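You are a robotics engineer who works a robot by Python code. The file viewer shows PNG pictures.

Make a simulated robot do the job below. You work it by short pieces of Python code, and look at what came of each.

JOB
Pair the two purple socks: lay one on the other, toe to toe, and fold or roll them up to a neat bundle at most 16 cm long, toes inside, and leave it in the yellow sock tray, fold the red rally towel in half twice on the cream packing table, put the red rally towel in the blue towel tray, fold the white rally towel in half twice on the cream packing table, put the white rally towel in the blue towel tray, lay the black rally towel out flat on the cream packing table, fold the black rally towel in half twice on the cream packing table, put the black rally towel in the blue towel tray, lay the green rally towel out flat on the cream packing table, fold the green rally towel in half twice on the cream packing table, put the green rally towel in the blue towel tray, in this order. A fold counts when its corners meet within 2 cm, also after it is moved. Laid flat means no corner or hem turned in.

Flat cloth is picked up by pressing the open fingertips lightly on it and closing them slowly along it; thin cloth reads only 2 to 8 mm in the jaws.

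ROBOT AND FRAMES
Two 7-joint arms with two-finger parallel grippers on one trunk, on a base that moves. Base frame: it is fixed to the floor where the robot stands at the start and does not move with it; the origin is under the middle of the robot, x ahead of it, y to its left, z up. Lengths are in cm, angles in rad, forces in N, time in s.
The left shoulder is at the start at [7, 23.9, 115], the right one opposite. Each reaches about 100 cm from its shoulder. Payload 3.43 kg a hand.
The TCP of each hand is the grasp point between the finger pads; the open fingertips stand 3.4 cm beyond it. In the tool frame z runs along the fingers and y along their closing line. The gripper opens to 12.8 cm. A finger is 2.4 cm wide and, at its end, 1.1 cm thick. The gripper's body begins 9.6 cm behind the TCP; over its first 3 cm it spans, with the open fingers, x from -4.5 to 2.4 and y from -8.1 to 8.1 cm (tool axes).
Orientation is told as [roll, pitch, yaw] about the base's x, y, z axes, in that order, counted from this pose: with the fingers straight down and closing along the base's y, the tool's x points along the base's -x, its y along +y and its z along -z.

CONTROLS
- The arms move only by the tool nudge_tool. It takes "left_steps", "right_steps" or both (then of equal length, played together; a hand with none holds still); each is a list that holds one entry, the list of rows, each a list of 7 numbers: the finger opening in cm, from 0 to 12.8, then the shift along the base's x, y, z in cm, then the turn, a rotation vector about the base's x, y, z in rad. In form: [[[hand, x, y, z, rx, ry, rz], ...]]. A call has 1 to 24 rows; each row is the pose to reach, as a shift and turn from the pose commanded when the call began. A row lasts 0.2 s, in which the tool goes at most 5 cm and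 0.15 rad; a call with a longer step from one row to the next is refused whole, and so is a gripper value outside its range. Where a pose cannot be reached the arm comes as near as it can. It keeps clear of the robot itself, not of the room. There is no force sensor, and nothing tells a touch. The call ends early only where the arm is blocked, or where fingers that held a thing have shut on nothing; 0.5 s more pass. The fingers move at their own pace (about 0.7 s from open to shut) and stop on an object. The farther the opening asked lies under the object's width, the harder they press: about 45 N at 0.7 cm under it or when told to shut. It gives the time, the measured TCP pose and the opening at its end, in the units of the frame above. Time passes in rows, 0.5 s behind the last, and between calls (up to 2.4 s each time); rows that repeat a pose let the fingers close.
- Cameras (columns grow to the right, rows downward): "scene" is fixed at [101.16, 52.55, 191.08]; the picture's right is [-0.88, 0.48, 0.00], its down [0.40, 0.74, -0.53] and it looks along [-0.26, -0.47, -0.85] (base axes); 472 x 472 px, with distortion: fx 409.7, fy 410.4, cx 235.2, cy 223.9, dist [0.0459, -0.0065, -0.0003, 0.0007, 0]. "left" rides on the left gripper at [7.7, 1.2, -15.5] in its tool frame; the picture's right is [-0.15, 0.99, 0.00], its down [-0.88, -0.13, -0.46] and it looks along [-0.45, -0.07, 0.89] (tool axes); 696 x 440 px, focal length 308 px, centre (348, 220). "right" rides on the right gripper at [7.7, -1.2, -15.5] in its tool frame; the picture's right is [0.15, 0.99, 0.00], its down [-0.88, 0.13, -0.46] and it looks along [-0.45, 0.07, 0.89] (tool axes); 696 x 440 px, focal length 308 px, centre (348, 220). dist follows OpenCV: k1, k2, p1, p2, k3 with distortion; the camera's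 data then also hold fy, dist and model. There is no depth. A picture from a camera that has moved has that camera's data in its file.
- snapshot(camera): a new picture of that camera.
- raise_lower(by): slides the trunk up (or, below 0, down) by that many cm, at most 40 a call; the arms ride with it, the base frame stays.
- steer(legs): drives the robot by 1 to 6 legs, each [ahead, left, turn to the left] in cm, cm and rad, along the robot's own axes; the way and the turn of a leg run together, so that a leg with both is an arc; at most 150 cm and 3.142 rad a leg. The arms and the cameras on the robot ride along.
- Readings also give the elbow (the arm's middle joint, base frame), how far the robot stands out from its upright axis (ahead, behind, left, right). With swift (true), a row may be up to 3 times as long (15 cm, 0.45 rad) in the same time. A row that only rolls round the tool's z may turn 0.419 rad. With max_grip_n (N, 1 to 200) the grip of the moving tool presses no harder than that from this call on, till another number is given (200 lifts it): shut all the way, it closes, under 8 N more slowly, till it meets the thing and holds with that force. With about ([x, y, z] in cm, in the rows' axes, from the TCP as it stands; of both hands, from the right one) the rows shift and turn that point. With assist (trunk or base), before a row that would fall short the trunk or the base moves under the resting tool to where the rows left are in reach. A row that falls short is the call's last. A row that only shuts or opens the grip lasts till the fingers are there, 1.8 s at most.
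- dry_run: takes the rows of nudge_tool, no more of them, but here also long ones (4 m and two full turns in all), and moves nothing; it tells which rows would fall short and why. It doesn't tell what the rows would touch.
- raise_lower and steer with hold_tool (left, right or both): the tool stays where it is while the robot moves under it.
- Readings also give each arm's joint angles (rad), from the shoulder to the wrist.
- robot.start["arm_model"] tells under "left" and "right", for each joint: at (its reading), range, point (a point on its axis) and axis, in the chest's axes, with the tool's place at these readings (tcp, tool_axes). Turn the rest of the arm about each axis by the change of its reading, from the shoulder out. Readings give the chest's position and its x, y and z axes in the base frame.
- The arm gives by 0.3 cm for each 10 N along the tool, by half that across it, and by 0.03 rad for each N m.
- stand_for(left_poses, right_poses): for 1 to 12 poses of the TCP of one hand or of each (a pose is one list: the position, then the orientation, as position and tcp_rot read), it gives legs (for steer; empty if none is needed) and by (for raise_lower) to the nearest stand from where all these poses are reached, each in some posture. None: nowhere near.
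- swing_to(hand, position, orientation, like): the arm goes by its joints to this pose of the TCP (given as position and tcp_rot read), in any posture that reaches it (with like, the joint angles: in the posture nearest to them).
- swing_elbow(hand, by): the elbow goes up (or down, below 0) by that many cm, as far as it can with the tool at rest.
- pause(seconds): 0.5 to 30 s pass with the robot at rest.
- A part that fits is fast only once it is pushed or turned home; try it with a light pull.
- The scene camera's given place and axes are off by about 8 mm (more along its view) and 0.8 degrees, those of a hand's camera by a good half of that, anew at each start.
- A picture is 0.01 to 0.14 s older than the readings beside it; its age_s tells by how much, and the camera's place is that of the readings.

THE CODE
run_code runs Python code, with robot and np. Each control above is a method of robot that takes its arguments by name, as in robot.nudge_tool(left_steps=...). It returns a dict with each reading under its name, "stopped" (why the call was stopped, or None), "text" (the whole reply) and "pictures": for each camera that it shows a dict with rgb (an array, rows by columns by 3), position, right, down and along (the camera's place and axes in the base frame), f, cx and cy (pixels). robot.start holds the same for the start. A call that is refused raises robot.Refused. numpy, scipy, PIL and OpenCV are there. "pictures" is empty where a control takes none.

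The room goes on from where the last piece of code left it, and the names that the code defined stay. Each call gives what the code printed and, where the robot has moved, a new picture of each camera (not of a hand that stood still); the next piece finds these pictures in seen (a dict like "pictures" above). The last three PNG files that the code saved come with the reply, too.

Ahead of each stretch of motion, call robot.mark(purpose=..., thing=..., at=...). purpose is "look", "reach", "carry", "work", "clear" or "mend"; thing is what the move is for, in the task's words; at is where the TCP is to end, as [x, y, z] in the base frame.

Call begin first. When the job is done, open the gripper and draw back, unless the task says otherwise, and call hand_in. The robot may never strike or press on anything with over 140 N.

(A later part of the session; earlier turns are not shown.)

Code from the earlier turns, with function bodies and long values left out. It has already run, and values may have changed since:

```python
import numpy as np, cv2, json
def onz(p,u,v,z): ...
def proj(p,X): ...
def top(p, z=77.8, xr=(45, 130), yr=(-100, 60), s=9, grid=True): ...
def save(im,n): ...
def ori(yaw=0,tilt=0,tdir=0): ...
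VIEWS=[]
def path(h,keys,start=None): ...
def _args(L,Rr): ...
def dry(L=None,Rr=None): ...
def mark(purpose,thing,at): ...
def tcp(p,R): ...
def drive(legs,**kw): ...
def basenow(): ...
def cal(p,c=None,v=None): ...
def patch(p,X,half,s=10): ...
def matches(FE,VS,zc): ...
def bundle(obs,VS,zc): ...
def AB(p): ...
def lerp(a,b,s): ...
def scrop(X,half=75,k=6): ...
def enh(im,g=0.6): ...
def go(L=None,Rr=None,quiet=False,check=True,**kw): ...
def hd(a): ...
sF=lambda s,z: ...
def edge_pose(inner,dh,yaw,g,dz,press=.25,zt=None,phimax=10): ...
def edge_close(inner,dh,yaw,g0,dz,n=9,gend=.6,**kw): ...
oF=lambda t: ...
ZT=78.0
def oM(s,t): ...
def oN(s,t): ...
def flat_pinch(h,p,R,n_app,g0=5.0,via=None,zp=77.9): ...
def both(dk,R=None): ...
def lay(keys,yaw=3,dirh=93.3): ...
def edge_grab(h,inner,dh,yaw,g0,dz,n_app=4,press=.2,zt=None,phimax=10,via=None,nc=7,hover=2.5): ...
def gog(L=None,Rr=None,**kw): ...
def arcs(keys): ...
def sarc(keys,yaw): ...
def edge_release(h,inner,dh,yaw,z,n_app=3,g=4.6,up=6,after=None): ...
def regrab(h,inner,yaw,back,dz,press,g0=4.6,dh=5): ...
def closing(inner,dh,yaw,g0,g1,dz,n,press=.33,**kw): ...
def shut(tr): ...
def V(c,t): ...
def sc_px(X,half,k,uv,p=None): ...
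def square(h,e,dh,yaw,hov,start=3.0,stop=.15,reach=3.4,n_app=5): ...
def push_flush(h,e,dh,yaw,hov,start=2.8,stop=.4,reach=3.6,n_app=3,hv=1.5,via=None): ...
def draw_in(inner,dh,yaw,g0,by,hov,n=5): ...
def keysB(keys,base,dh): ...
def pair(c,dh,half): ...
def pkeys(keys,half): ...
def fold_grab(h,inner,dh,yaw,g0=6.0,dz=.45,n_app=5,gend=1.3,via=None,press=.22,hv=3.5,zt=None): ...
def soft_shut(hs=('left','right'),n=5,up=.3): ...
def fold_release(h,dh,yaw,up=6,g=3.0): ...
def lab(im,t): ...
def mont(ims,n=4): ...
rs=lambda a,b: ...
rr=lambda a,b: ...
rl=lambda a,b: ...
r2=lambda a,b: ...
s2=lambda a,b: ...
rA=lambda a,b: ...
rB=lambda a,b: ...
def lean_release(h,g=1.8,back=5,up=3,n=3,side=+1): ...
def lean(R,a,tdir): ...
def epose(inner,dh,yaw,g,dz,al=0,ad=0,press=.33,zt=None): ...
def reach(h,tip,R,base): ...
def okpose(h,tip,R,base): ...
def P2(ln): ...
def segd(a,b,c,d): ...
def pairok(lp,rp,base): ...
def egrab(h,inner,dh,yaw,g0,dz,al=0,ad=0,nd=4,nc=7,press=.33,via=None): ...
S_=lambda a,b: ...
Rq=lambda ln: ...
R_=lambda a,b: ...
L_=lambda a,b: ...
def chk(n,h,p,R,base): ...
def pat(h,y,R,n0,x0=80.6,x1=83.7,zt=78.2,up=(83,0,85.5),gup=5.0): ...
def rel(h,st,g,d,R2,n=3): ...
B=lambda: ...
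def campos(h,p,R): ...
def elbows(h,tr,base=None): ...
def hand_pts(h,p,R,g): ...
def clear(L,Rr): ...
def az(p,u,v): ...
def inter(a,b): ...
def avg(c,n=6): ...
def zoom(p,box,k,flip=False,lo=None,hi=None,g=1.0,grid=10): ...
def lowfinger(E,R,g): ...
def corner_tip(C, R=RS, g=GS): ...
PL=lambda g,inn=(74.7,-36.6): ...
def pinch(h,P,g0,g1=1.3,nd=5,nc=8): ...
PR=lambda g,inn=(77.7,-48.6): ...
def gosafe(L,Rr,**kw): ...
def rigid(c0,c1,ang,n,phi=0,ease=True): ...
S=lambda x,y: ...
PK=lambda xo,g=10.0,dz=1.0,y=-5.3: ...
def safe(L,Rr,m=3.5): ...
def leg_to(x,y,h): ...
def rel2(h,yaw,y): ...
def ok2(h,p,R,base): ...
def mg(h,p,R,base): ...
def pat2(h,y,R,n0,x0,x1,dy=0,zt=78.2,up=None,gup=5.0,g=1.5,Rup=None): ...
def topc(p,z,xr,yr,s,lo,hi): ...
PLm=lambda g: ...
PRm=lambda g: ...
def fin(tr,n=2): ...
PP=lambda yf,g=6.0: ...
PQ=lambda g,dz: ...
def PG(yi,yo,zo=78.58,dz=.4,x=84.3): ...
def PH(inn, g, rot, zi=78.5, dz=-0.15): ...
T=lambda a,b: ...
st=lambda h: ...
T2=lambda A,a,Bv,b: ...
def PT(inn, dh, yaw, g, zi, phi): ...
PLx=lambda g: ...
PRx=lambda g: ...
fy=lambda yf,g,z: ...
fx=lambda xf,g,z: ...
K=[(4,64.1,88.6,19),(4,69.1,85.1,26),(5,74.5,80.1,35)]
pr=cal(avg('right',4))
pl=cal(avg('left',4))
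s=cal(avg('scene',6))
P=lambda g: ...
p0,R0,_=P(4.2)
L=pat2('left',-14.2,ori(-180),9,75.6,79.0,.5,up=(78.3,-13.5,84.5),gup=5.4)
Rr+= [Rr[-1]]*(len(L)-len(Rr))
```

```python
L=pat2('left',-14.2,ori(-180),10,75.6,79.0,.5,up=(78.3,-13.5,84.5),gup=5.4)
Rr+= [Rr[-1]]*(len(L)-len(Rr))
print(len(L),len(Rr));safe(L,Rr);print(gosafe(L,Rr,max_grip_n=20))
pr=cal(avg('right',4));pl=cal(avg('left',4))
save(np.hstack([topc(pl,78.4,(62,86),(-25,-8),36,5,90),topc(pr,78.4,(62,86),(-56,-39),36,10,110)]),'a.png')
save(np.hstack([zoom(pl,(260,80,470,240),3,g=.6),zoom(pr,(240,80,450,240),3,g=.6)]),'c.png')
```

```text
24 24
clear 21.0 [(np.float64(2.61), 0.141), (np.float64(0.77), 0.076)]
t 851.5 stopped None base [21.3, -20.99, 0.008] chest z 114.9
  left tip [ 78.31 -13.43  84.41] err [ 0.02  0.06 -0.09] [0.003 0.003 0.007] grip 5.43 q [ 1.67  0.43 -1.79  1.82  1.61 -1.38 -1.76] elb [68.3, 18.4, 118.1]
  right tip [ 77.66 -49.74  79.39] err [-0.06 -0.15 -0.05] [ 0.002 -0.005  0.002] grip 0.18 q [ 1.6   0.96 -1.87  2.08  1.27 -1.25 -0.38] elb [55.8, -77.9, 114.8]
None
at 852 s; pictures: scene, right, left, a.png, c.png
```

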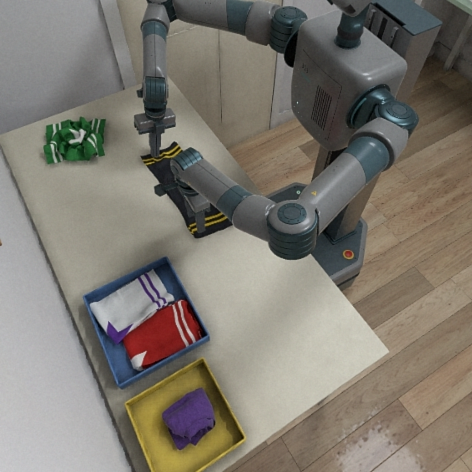

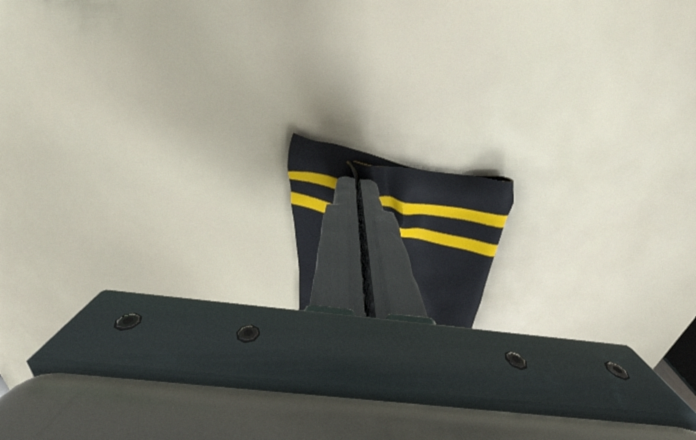

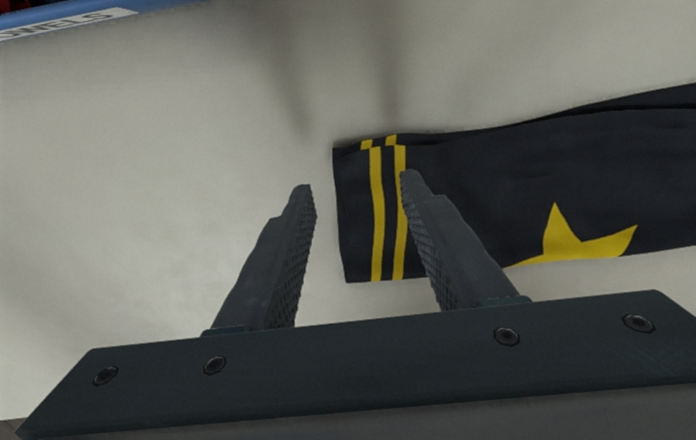

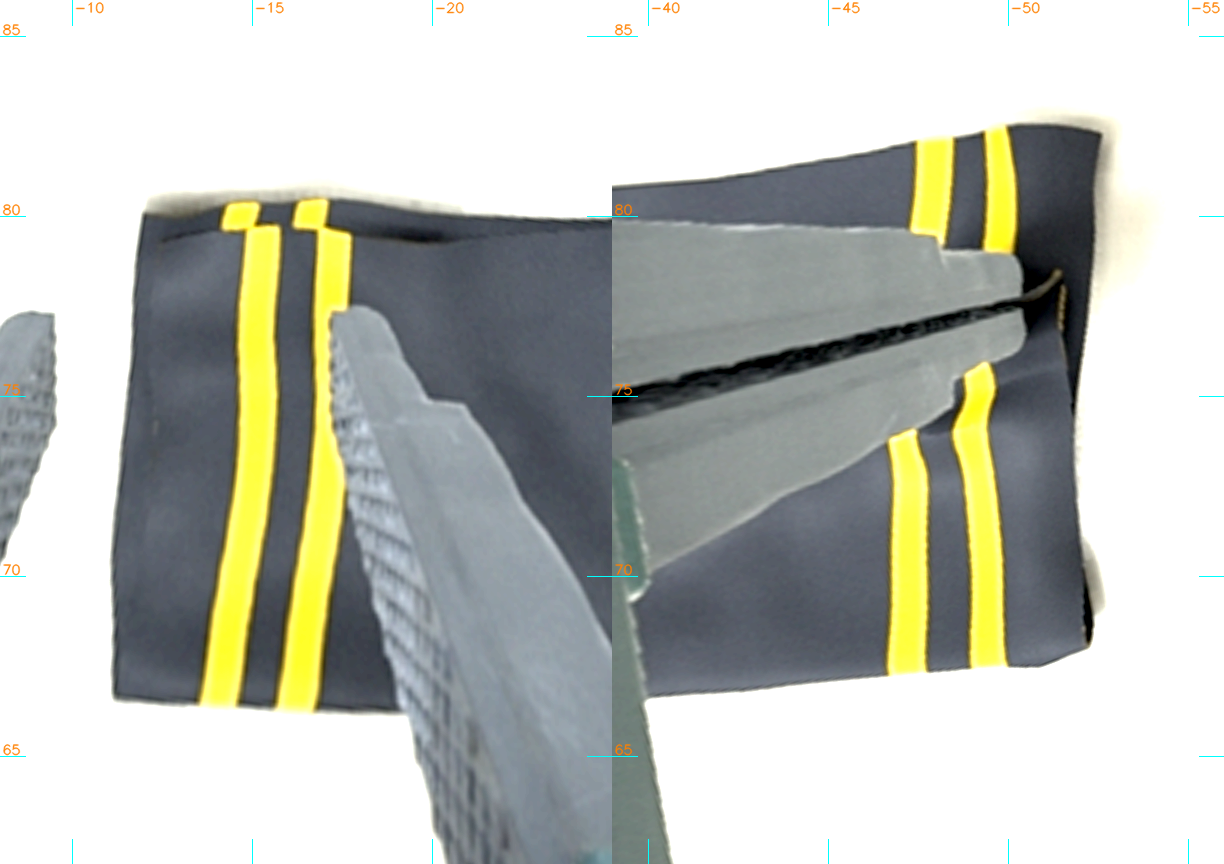

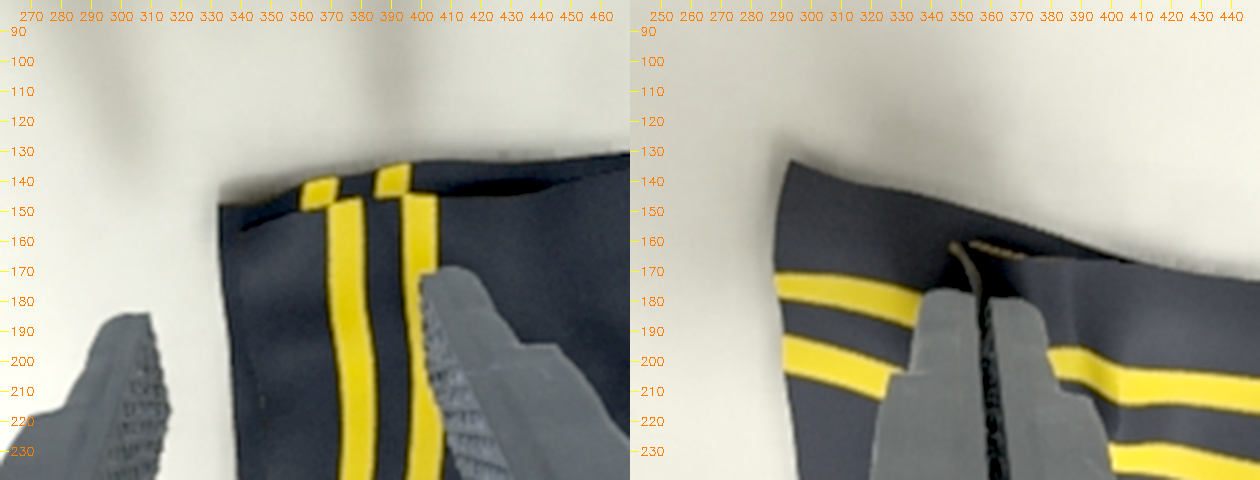

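```python
mark('mend','black rally towel',(81.6,-49.6,82.9))
Rr=path('right',[(4,(77.8,-49.6,82.2),ori(90,6,180),None),(3,(79.1,-49.6,81.9),ori(90,22,180),None),(3,(79.8,-49.6,80.1),ori(90,33,180),None)])
safe(None,Rr);print(gosafe(None,Rr,max_grip_n=20))
pr=cal(avg('right',4));pl=cal(avg('left',4))
save(np.hstack([topc(pl,78.4,(62,86),(-44,-8),24,5,90),topc(pr,78.4,(62,86),(-56,-39),24,10,110)]),'a.png')
save(zoom(pr,(240,80,450,240),4,g=.6),'c.png')
```

```text
clear 23.5 [(np.float64(1.13), 0.093)]
t 854.3 stopped None base [21.3, -20.99, 0.008] chest z 115.1
  left tip [ 78.28 -13.41  84.43] err [ 0.    0.08 -0.07] [0.003 0.005 0.007] grip 5.43 q [ 1.67  0.43 -1.8   1.82  1.61 -1.37 -1.76] elb [68.3, 18.3, 118.3]
  right tip [ 79.76 -49.62  80.04] err [-0.03 -0.03 -0.06] [0.002 0.003 0.   ] grip 0.15 q [ 1.54  0.59 -1.87  1.21  1.99 -1.74 -0.97] elb [66.0, -65.7, 112.9]
None
at 854 s; pictures: scene, right, a.png, c.png
```

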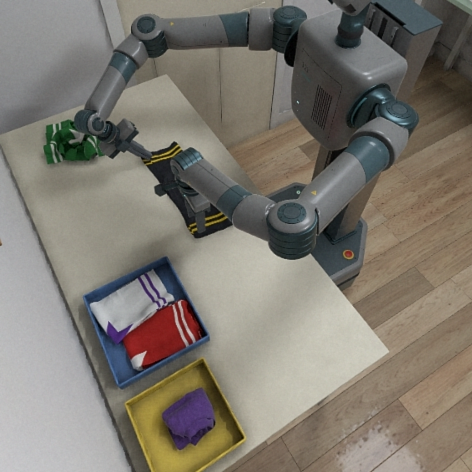

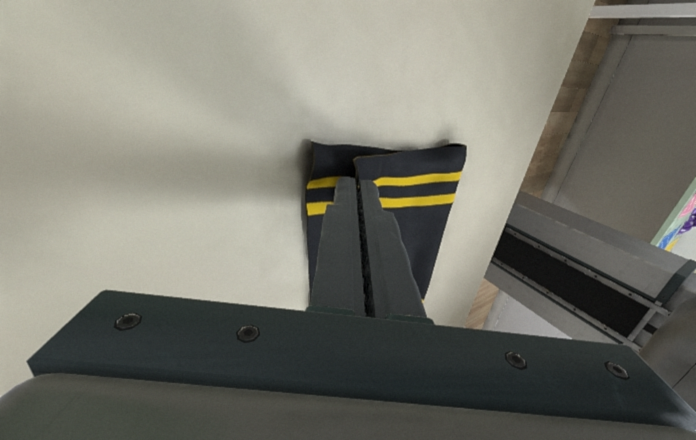

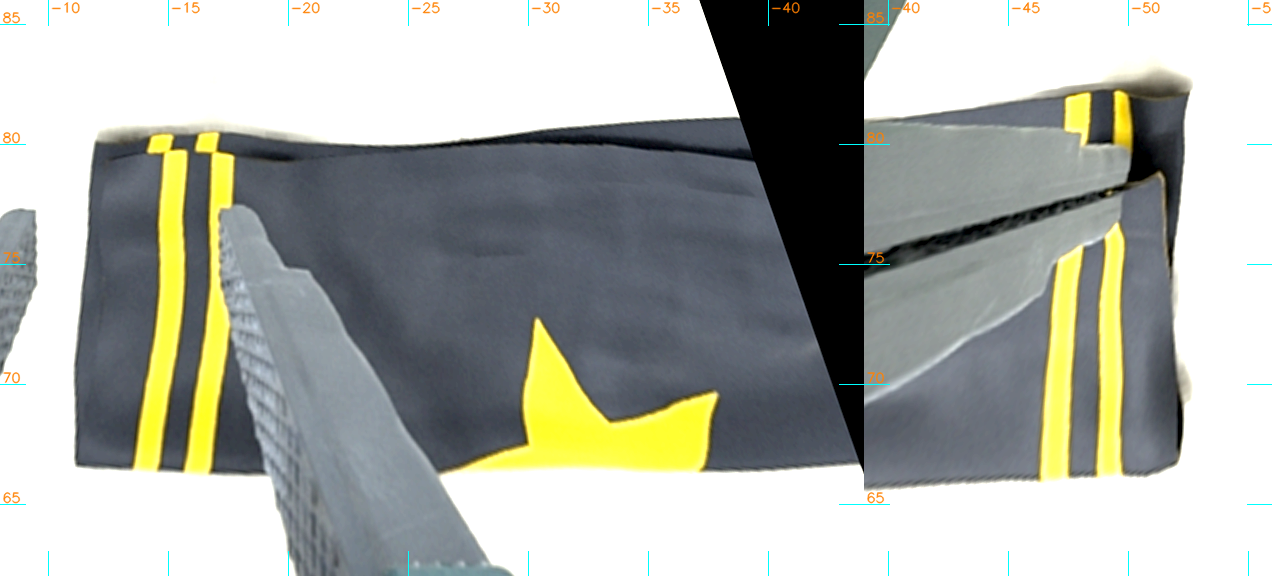

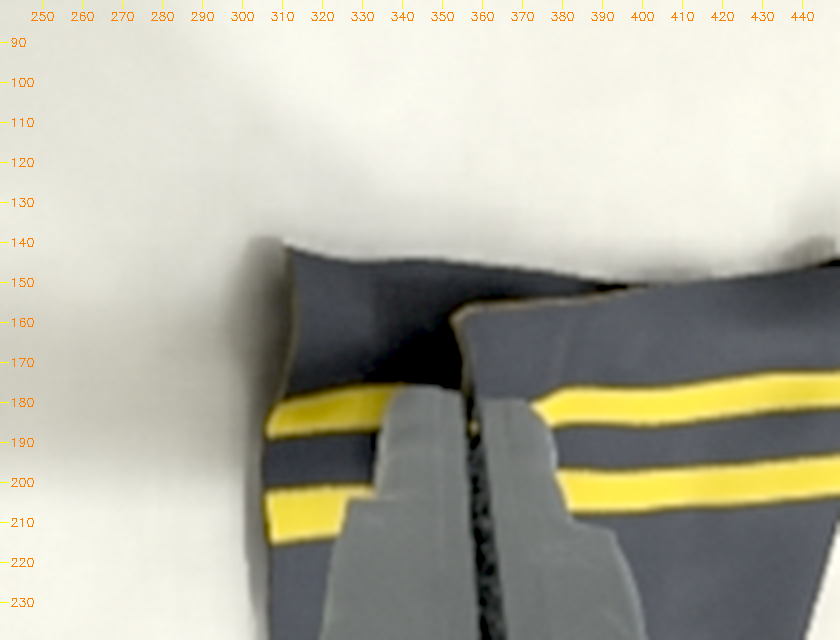

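```python
mark('mend','black rally towel',(81.6,-49.6,81.6))
Rr=path('right',[(2,(80.05,-49.6,80.0),None,None)])
p,R,_=Rr[-1];y=R[:,1]*(1 if R[2,1]>0 else -1);p1=p+y*1.1
Rr+=path('right',[(3,p1,None,2.4),(4,p1-R[:,2]*4+[0,0,2.5],ori(80,25,180),2.9),(5,(79,-49.6,84.5),ori(35,10,180),1.5)],start=Rr[-1])
safe(None,Rr);print(gosafe(None,Rr,max_grip_n=20))
pr=cal(avg('right',4));pl=cal(avg('left',4))
save(np.hstack([topc(pl,78.4,(62,86),(-44,-8),24,5,90),topc(pr,78.4,(62,86),(-56,-39),24,10,110)]),'a.png')
save(zoom(pr,(240,80,450,240),4,g=.6),'c.png')
```

```text
clear 18.8 [(np.float64(2.15), 0.165)]
Traceback (most recent call last):
  File "code298", line 5, in <module>
    safe(None,Rr);print(gosafe(None,Rr,max_grip_n=20))
                        ~~~~~~^^^^^^^^^^^^^^^^^^^^^^^
  File "code192", line 10, in gosafe
    try: go(L,Rr,**kw);return None
         ~~^^^^^^^^^^^
  File "code19", line 5, in go
    a,b=steps(h,t);assert kw.get('swift') or (a<=5 and b<=.15),(h,a,b)
                          ^^^^^^^^^^^^^^^^^^^^^^^^^^^^^^^^^^^^
AssertionError: ('right', np.float64(2.15), 0.165)
at 854 s; pictures: none, as the robot has not moved
```

```python
Rr=path('right',[(2,(80.05,-49.6,80.0),None,None)])
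p,R,_=Rr[-1];y=R[:,1]*(1 if R[2,1]>0 else -1);p1=p+y*1.1
Rr+=path('right',[(3,p1,None,2.4),(4,p1-R[:,2]*4+[0,0,2.5],ori(80,25,180),2.9),(6,(79,-49.6,84.5),ori(35,10,180),1.5)],start=Rr[-1])
safe(None,Rr);print(gosafe(None,Rr,max_grip_n=20))
pr=cal(avg('right',4));pl=cal(avg('left',4))
save(np.hstack([topc(pl,78.4,(62,86),(-44,-8),24,5,90),topc(pr,78.4,(62,86),(-56,-39),24,10,110)]),'a.png')
save(zoom(pr,(240,80,450,240),4,g=.6),'c.png')
```

```text
clear 18.8 [(np.float64(2.15), 0.138)]
t 858.0 stopped None base [21.31, -20.99, 0.008] chest z 115.12
  left tip [ 78.32 -13.42  84.4 ] err [ 0.04  0.07 -0.1 ] [0.003 0.005 0.007] grip 5.43 q [ 1.67  0.43 -1.8   1.82  1.61 -1.37 -1.76] elb [68.3, 18.3, 118.3]
  right tip [ 79.03 -49.73  84.46] err [ 0.01 -0.13 -0.04] [ 0.001 -0.005  0.   ] grip 1.41 q [ 1.76  0.8  -1.95  1.74  1.79 -1.41  0.26] elb [60.3, -73.3, 119.9]
None
at 858 s; pictures: scene, right, a.png, c.png
```

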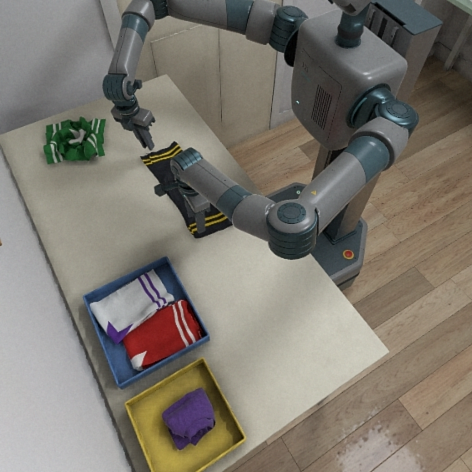

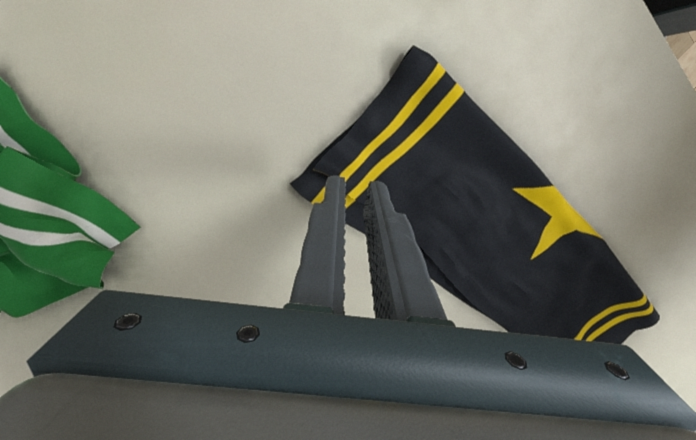

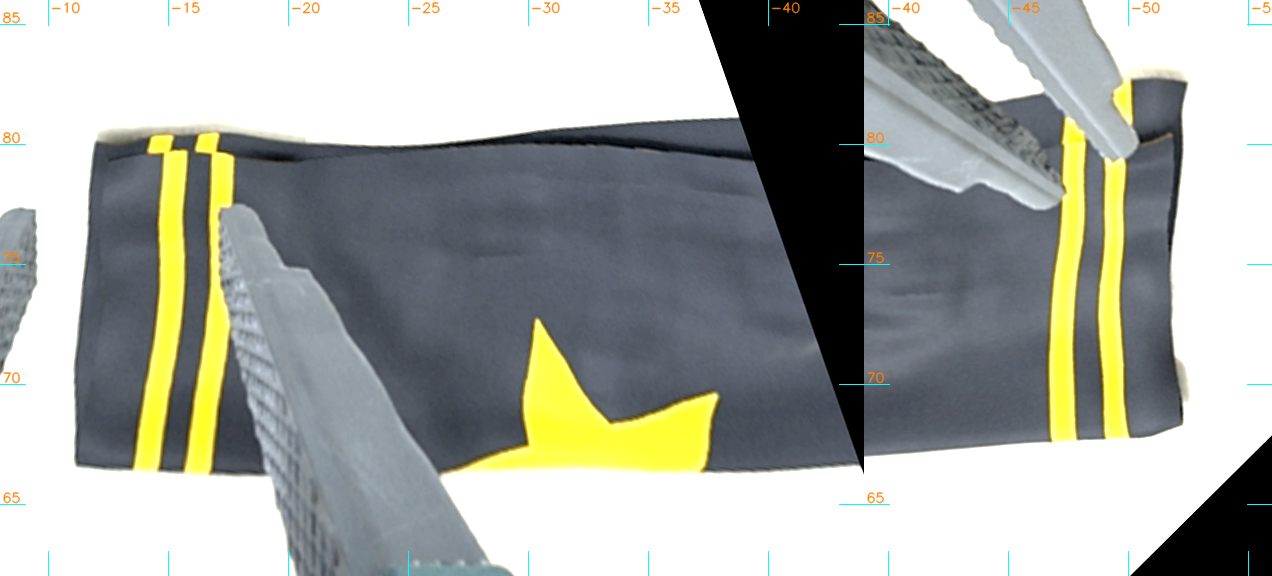

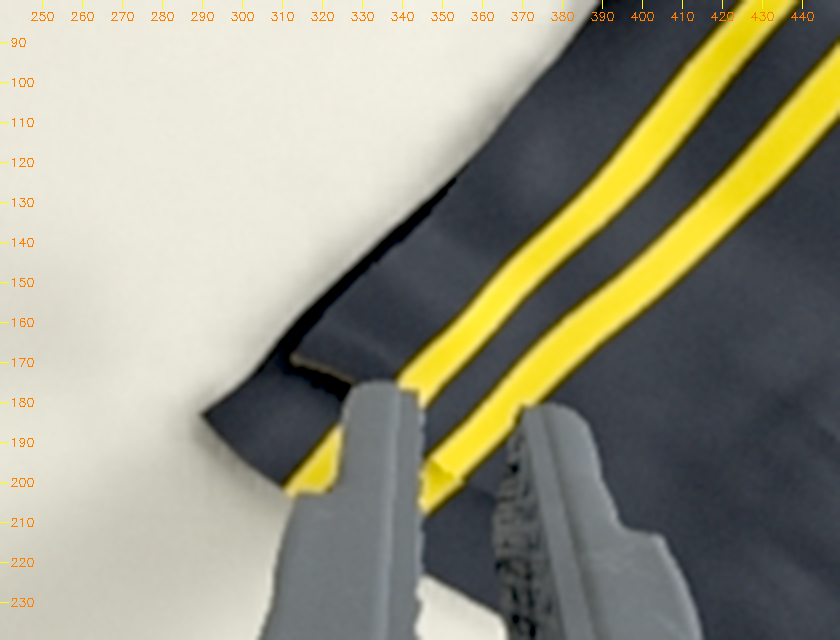

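```python
s=cal(avg('scene',10))
u,v=proj(s,(78,-50,78.5)).astype(int);print(u,v)
save(zoom(s,(u-30,v-25,u+40,v+35),14,g=.6),'a.png')
save(np.hstack([topc(pr,78.4,(64,86),(-56,-36),40,10,110)]),'b.png')
print(pr['position'],pl['position'])
```

```text
153 156
[ 76.9506443  -55.17426194 103.96998226] [ 85.95790306 -14.13277277 102.93293523]
at 858 s; pictures: a.png, b.png
```

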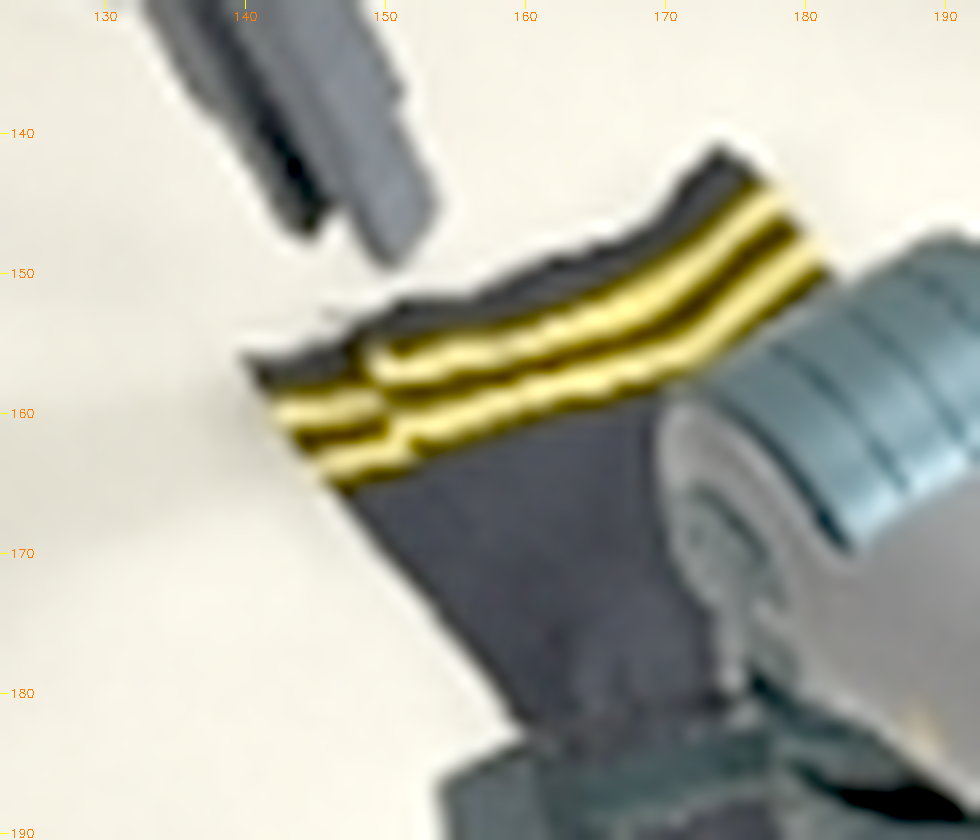

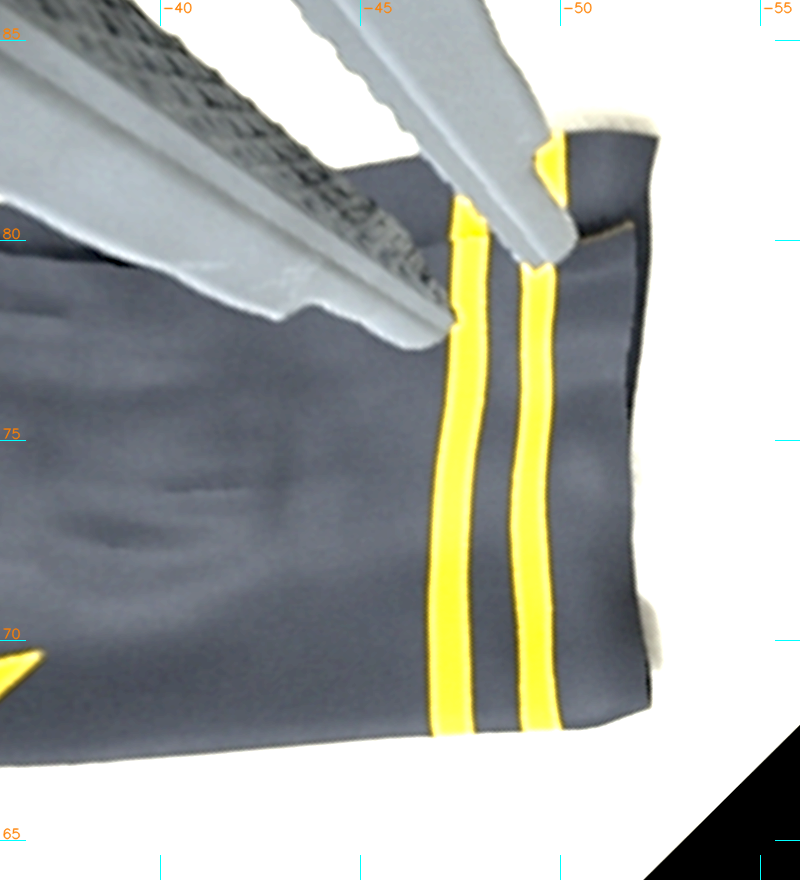

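```python
rv=[v for v in VIEWS if v['cam']=='right'][-14:]
print([(round(v['t'],1)) for v in rv])
A=cal([v for v in rv if abs(v['t']-854.3)<.2][-1]);Bq=cal([v for v in VIEWS if v['cam']=='right' and abs(v['t']-851.5)<.2][-1])
print('bottom corner',T2(A,(311,141),pr,(290,183)),T2(A,(311,141),Bq,(293.5,133)),'scene',T2(s,(139.7,155.8),pr,(290,183)))
print('bottom stripe1 end',T2(A,(306.5,185),Bq,(288,174.5)),'stripe2',T2(A,(306.5,209),Bq,(290.5,195)))
print('top stripe2 end',T2(s,(150.5,161.5),pr,(349,198)))
print('top corner',T2(s,(147.5,153.5),pr,(312,169)),T2(s,(145.5,153),pr,(312,169)))
print('bottom s1',onz(s,142.5,160,78.6),'top s1',[onz(s,149,155.7,z).round(2) for z in (78.6,79.2,79.8)])
print(ZT)
```

```text
[846.1, 846.1, 851.5, 851.5, 851.5, 851.5, 854.3, 854.3, 854.3, 854.3, 858.0, 858.0, 858.0, 858.0]
bottom corner (array([ 82.43, -52.58,  78.82]), 0.1) (array([ 82.24, -52.6 ,  78.49]), 0.01) scene (array([ 82.42, -52.49,  78.94]), 0.01)
bottom stripe1 end (array([ 82.37, -49.78,  78.68]), 0.02) stripe2 (array([ 82.16, -48.11,  78.56]), 0.1)
top stripe2 end (array([ 80.12, -47.99,  79.11]), 0.04)
top corner (array([ 79.96, -51.86,  79.42]), 0.36) (array([ 80.24, -52.  ,  79.74]), 0.02)
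bottom s1 [ 82.22685776 -50.46148767  78.6       ] top s1 [array([ 79.39, -51.25,  78.6 ]), array([ 79.51, -50.69,  79.2 ]), array([ 79.62, -50.14,  79.8 ])]
78.0
at 858 s; pictures: none, as the robot has not moved
```

```python
mark('mend','black rally towel',(76.9,-50.2,81.6))
P=lambda g:PT((77.3,-50.2),180,90,g,78.05,10)
p0,R0,_=P(3.7)
Rr=path('right',[(8,p0+[0,0,2.6],R0,3.7),(4,p0,R0,3.7)])+[P(g) for g in np.linspace(3.7,.6,8)[1:]]
Rr=fin(Rr)
safe(None,Rr);print(gosafe(None,Rr,max_grip_n=20))
pr=cal(avg('right',4))
save(topc(pr,78.4,(62,86),(-56,-39),30,10,110),'a.png')
save(zoom(pr,(260,100,470,260),4,g=.6),'c.png')
```

```text
clear 18.9 [(np.float64(0.72), 0.127)]
t 863.2 stopped None base [21.31, -20.99, 0.008] chest z 114.91
  left tip [ 78.3  -13.44  84.41] err [ 0.02  0.05 -0.09] [0.003 0.005 0.007] grip 5.43 q [ 1.67  0.43 -1.79  1.82  1.61 -1.38 -1.76] elb [68.3, 18.3, 118.2]
  right tip [ 77.58 -50.33  78.51] err [-0.02 -0.12 -0.08] [-0.004 -0.     0.002] grip 0.18 q [ 1.69  0.94 -2.01  2.07  1.28 -1.17 -0.37] elb [56.2, -77.5, 116.8]
None
at 863 s; pictures: scene, right, a.png, c.png
```

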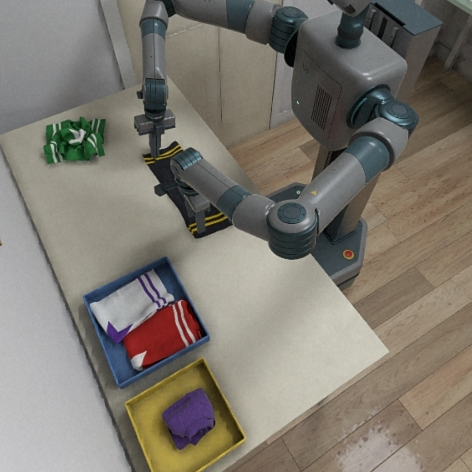

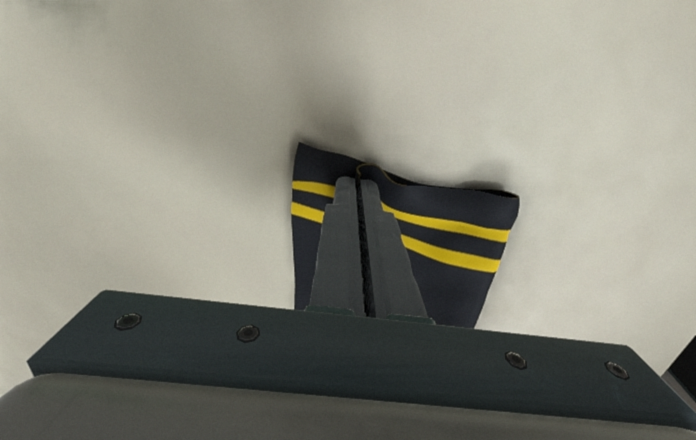

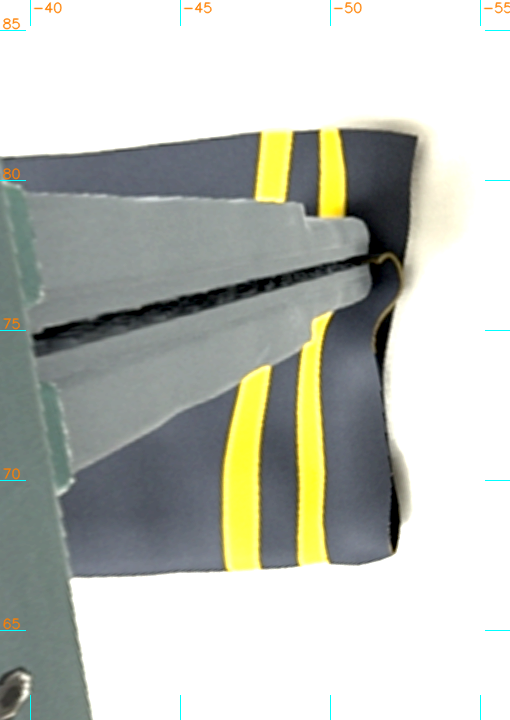

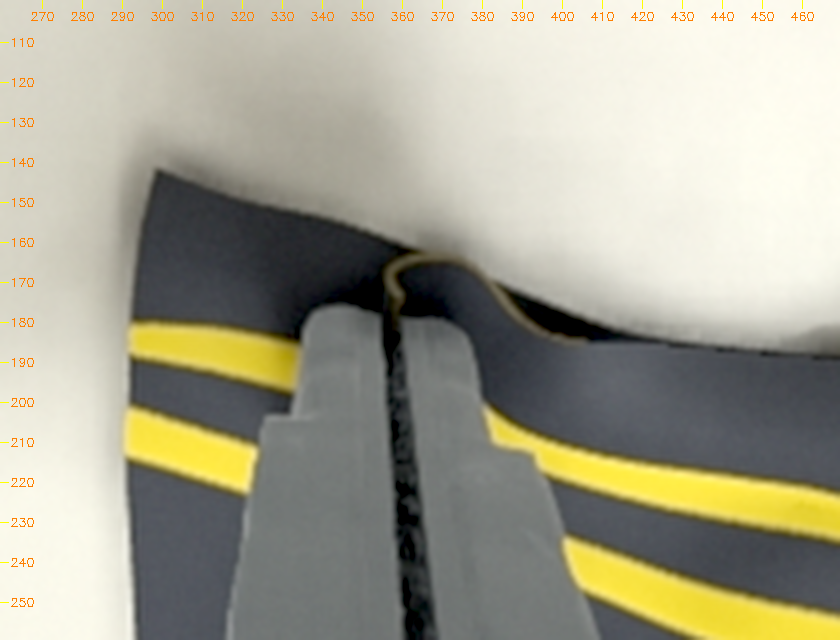

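```python
mark('mend','black rally towel',(81.7,-50.3,82.8))
Rr=path('right',[(4,(78.0,-50.2,81.6),ori(90,6,180),None),(3,(79.4,-50.25,81.6),ori(90,22,180),None),(3,(80.0,-50.3,79.95),ori(90,33,180),None)])
safe(None,Rr);print(gosafe(None,Rr,max_grip_n=20))
pr=cal(avg('right',4));pl=cal(avg('left',4))
save(np.hstack([topc(pl,78.4,(62,86),(-44,-8),24,5,90),topc(pr,78.4,(62,86),(-56,-39),24,10,110)]),'a.png')
save(zoom(pr,(270,100,480,260),4,g=.6),'c.png')
```

```text
clear 24.1 [(np.float64(1.2), 0.093)]
t 865.9 stopped None base [21.31, -20.99, 0.008] chest z 115.05
  left tip [ 78.29 -13.41  84.42] err [ 0.01  0.08 -0.08] [0.003 0.005 0.007] grip 5.43 q [ 1.67  0.43 -1.79  1.83  1.61 -1.38 -1.76] elb [68.3, 18.3, 118.3]
  right tip [ 79.99 -50.33  79.92] err [-0.02 -0.02 -0.02] [-0.003 -0.005 -0.002] grip 0.18 q [ 1.59  0.58 -1.98  1.21  2.05 -1.68 -1.01] elb [66.2, -65.4, 114.6]
None
at 866 s; pictures: scene, right, a.png, c.png
```

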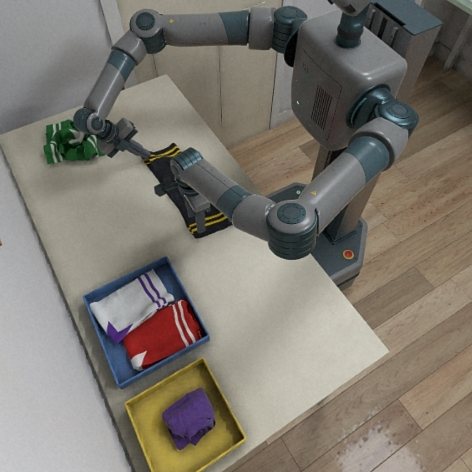

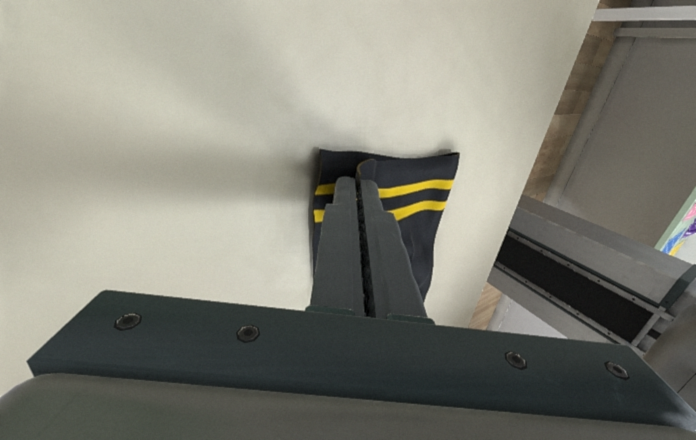

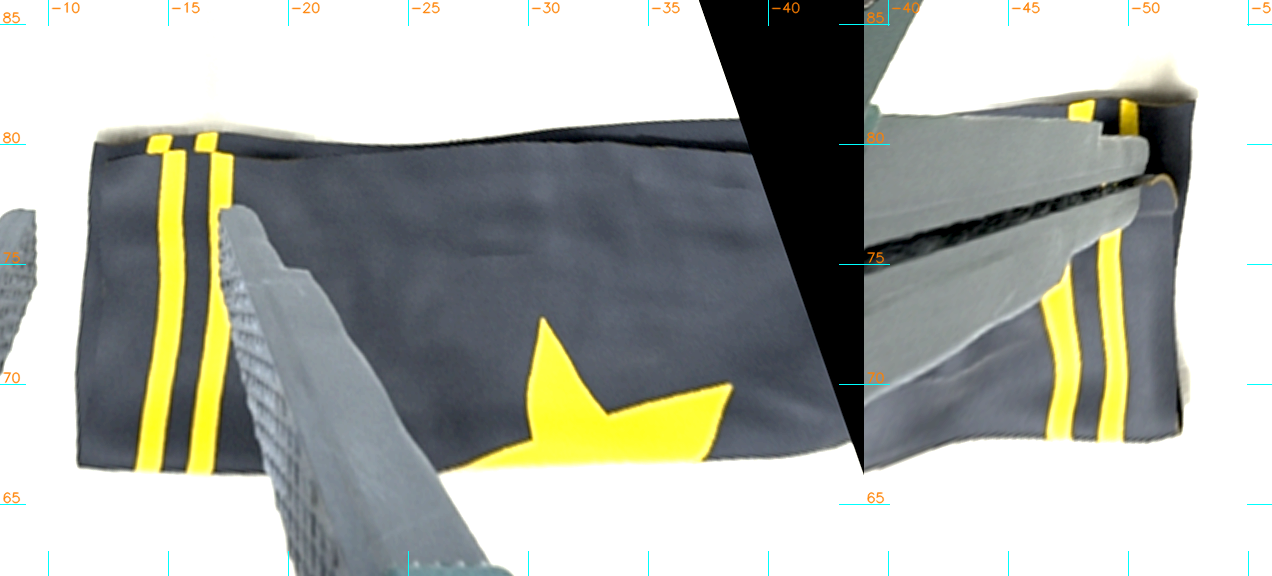

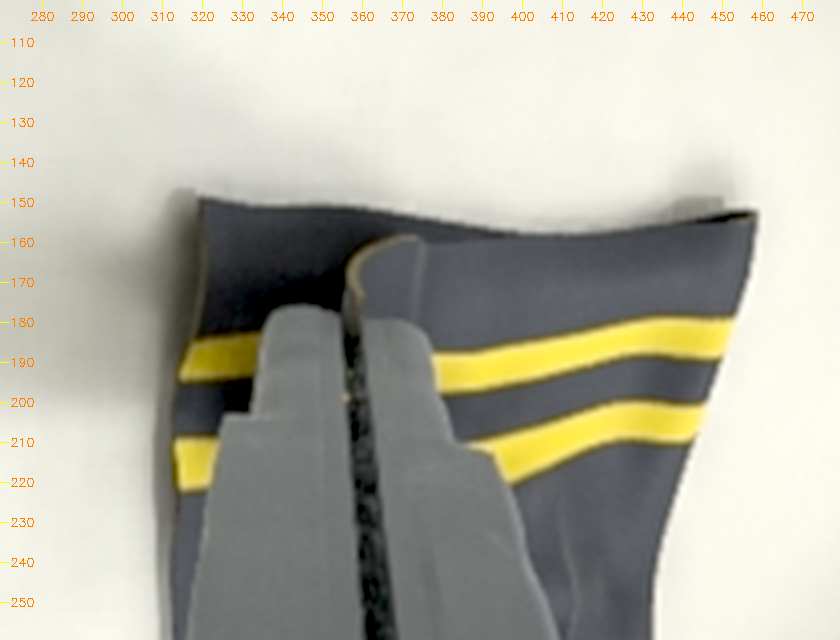

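```python
mark('mend','black rally towel',(79.6,-49.6,87.8))
p,R,_=st('right');y=R[:,1]*(1 if R[2,1]>0 else -1);p1=p+y*1.1
Rr=path('right',[(3,p1,None,2.4),(4,p1-R[:,2]*4+[0,0,2.5],ori(80,25,180),2.9),(6,(78.5,-48.6,84.5),ori(35,10,180),1.5)])
safe(None,Rr);print(gosafe(None,Rr,max_grip_n=20))
pr=cal(avg('right',4));pl=cal(avg('left',4));s=cal(avg('scene',8))
save(np.hstack([topc(pl,78.4,(62,86),(-44,-8),24,5,90),topc(pr,78.4,(62,86),(-56,-39),24,10,110)]),'a.png')
u,v=proj(s,(78,-50,78.5)).astype(int)
save(np.hstack([zoom(pr,(270,100,430,240),5,g=.6),zoom(s,(u-25,v-22,u+35,v+28),14,g=.6)]),'c.png')
```

```text
clear 17.8 [(np.float64(2.15), 0.138)]
t 869.1 stopped None base [21.31, -20.99, 0.008] chest z 115.12
  left tip [ 78.32 -13.42  84.4 ] err [ 0.04  0.07 -0.1 ] [0.003 0.005 0.007] grip 5.43 q [ 1.67  0.43 -1.8   1.82  1.61 -1.37 -1.76] elb [68.3, 18.3, 118.3]
  right tip [ 78.48 -48.7   84.47] err [-0.03 -0.11 -0.03] [ 0.003 -0.004  0.002] grip 1.38 q [ 1.85  0.76 -2.1   1.76  1.86 -1.31  0.27] elb [60.9, -72.0, 122.7]
None
at 869 s; pictures: scene, right, a.png, c.png
```

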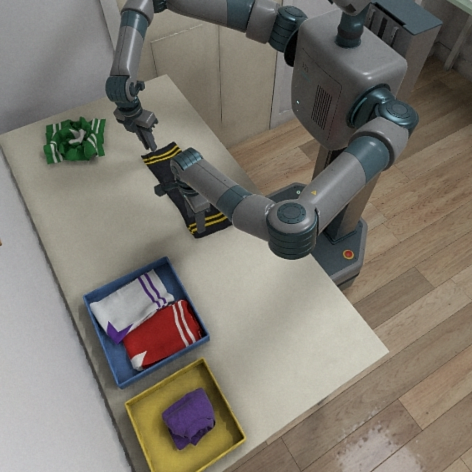

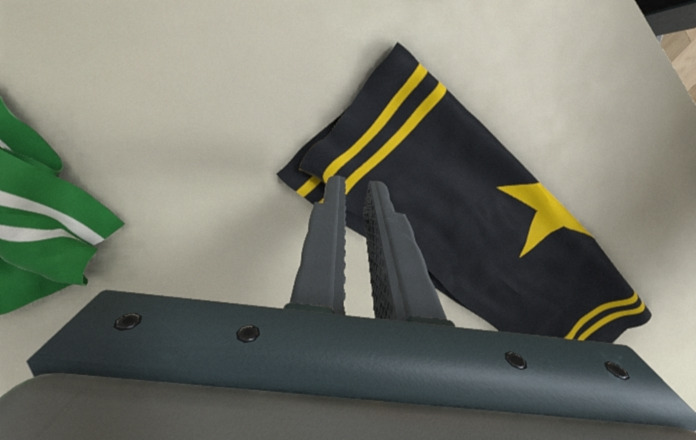

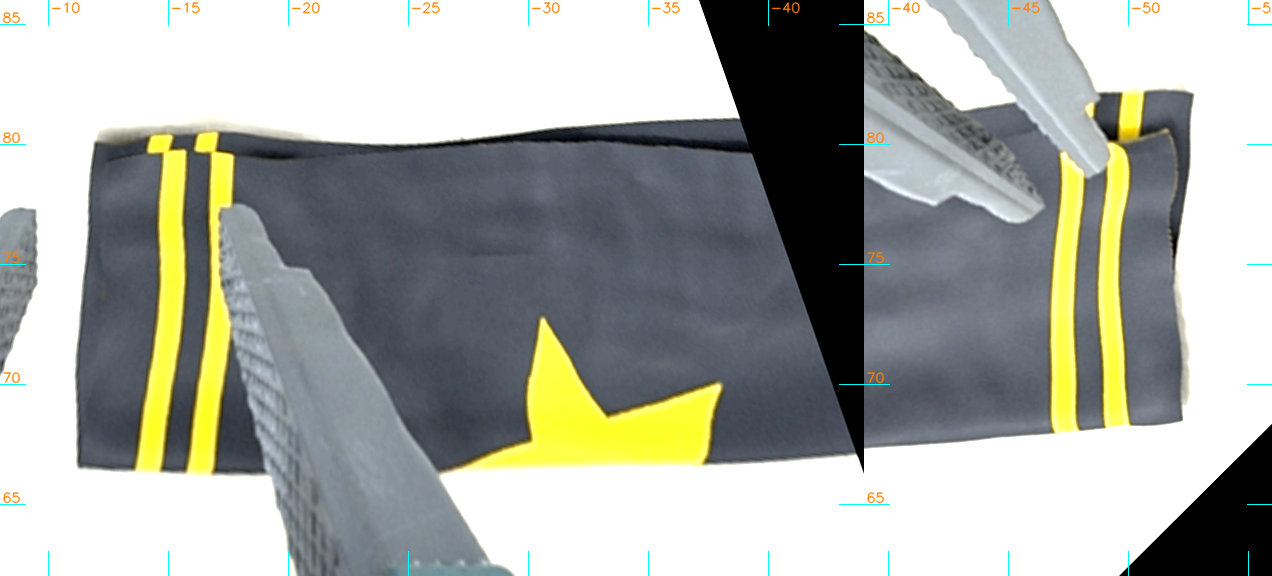

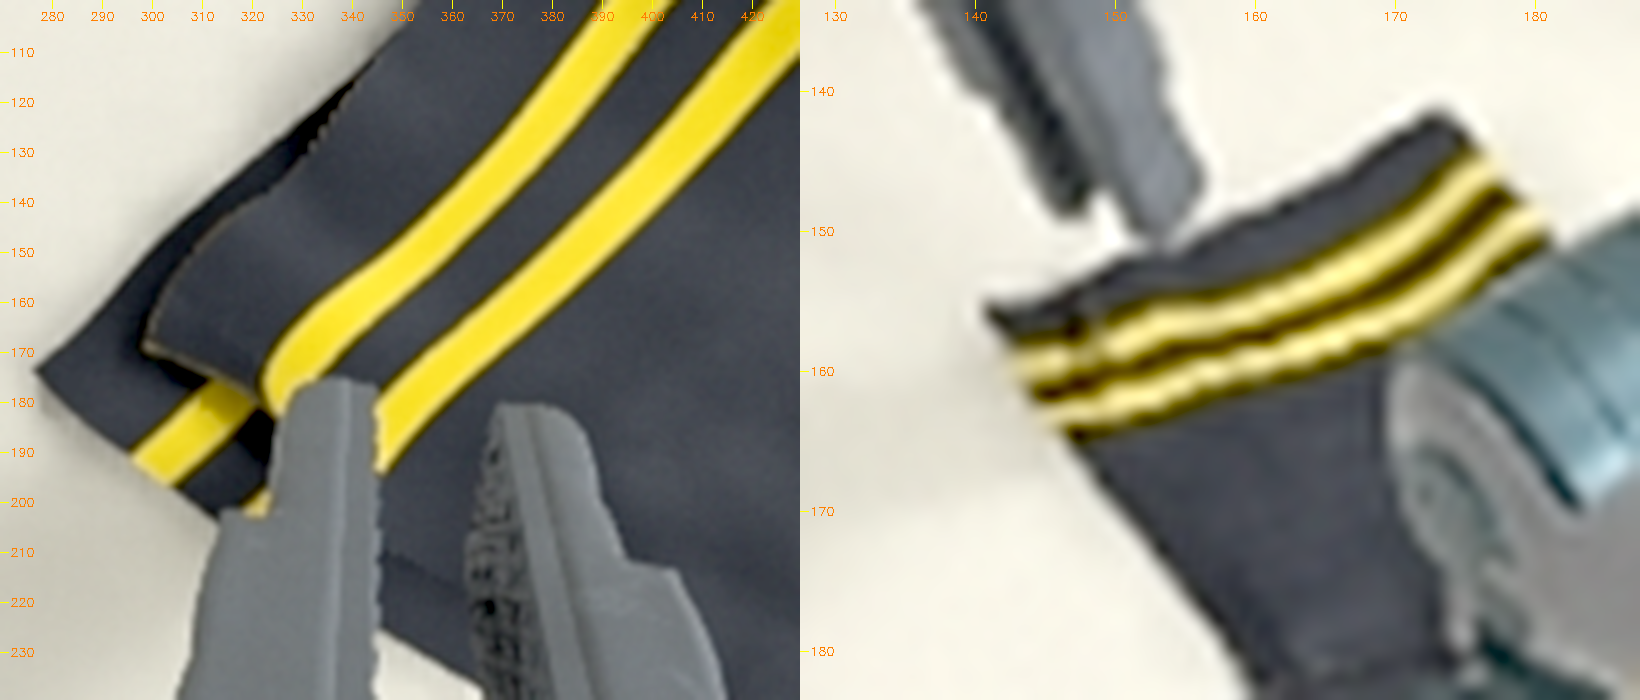

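```python
mark('work','black rally towel',(80.7,-50.2,81.6))
Rr=pat2('right',-50.1,ori(0),5,77.0,80.7,-.3,up=(78.5,-47.5,85),gup=4.0)
safe(None,Rr);print(gosafe(None,Rr,max_grip_n=20))
pr=cal(avg('right',4));pl=cal(avg('left',4));s=cal(avg('scene',8))
save(np.hstack([topc(pl,78.4,(62,86),(-44,-8),24,5,90),topc(pr,78.4,(62,86),(-56,-39),24,10,110)]),'a.png')
u,v=proj(s,(78,-50,78.5)).astype(int);u2,v2=proj(pr,(79,-50,78.5)).astype(int)
save(np.hstack([zoom(pr,(u2-70,v2-80,u2+70,v2+60),5,g=.6),zoom(s,(u-25,v-22,u+35,v+28),14,g=.6)]),'c.png')
```

```text
clear 18.0 [(np.float64(3.17), 0.127)]
t 873.4 stopped None base [21.31, -20.99, 0.008] chest z 115.09
  left tip [ 78.29 -13.4   84.43] err [ 0.01  0.09 -0.07] [0.003 0.005 0.007] grip 5.43 q [ 1.67  0.43 -1.8   1.82  1.61 -1.37 -1.76] elb [68.3, 18.3, 118.3]
  right tip [ 78.41 -47.6   85.01] err [-0.09 -0.1   0.01] [0. 0. 0.] grip 3.99 q [ 1.87  0.81 -2.07  1.93  1.67 -1.24  1.06] elb [59.3, -73.7, 123.0]
None
at 873 s; pictures: scene, right, a.png, c.png
```

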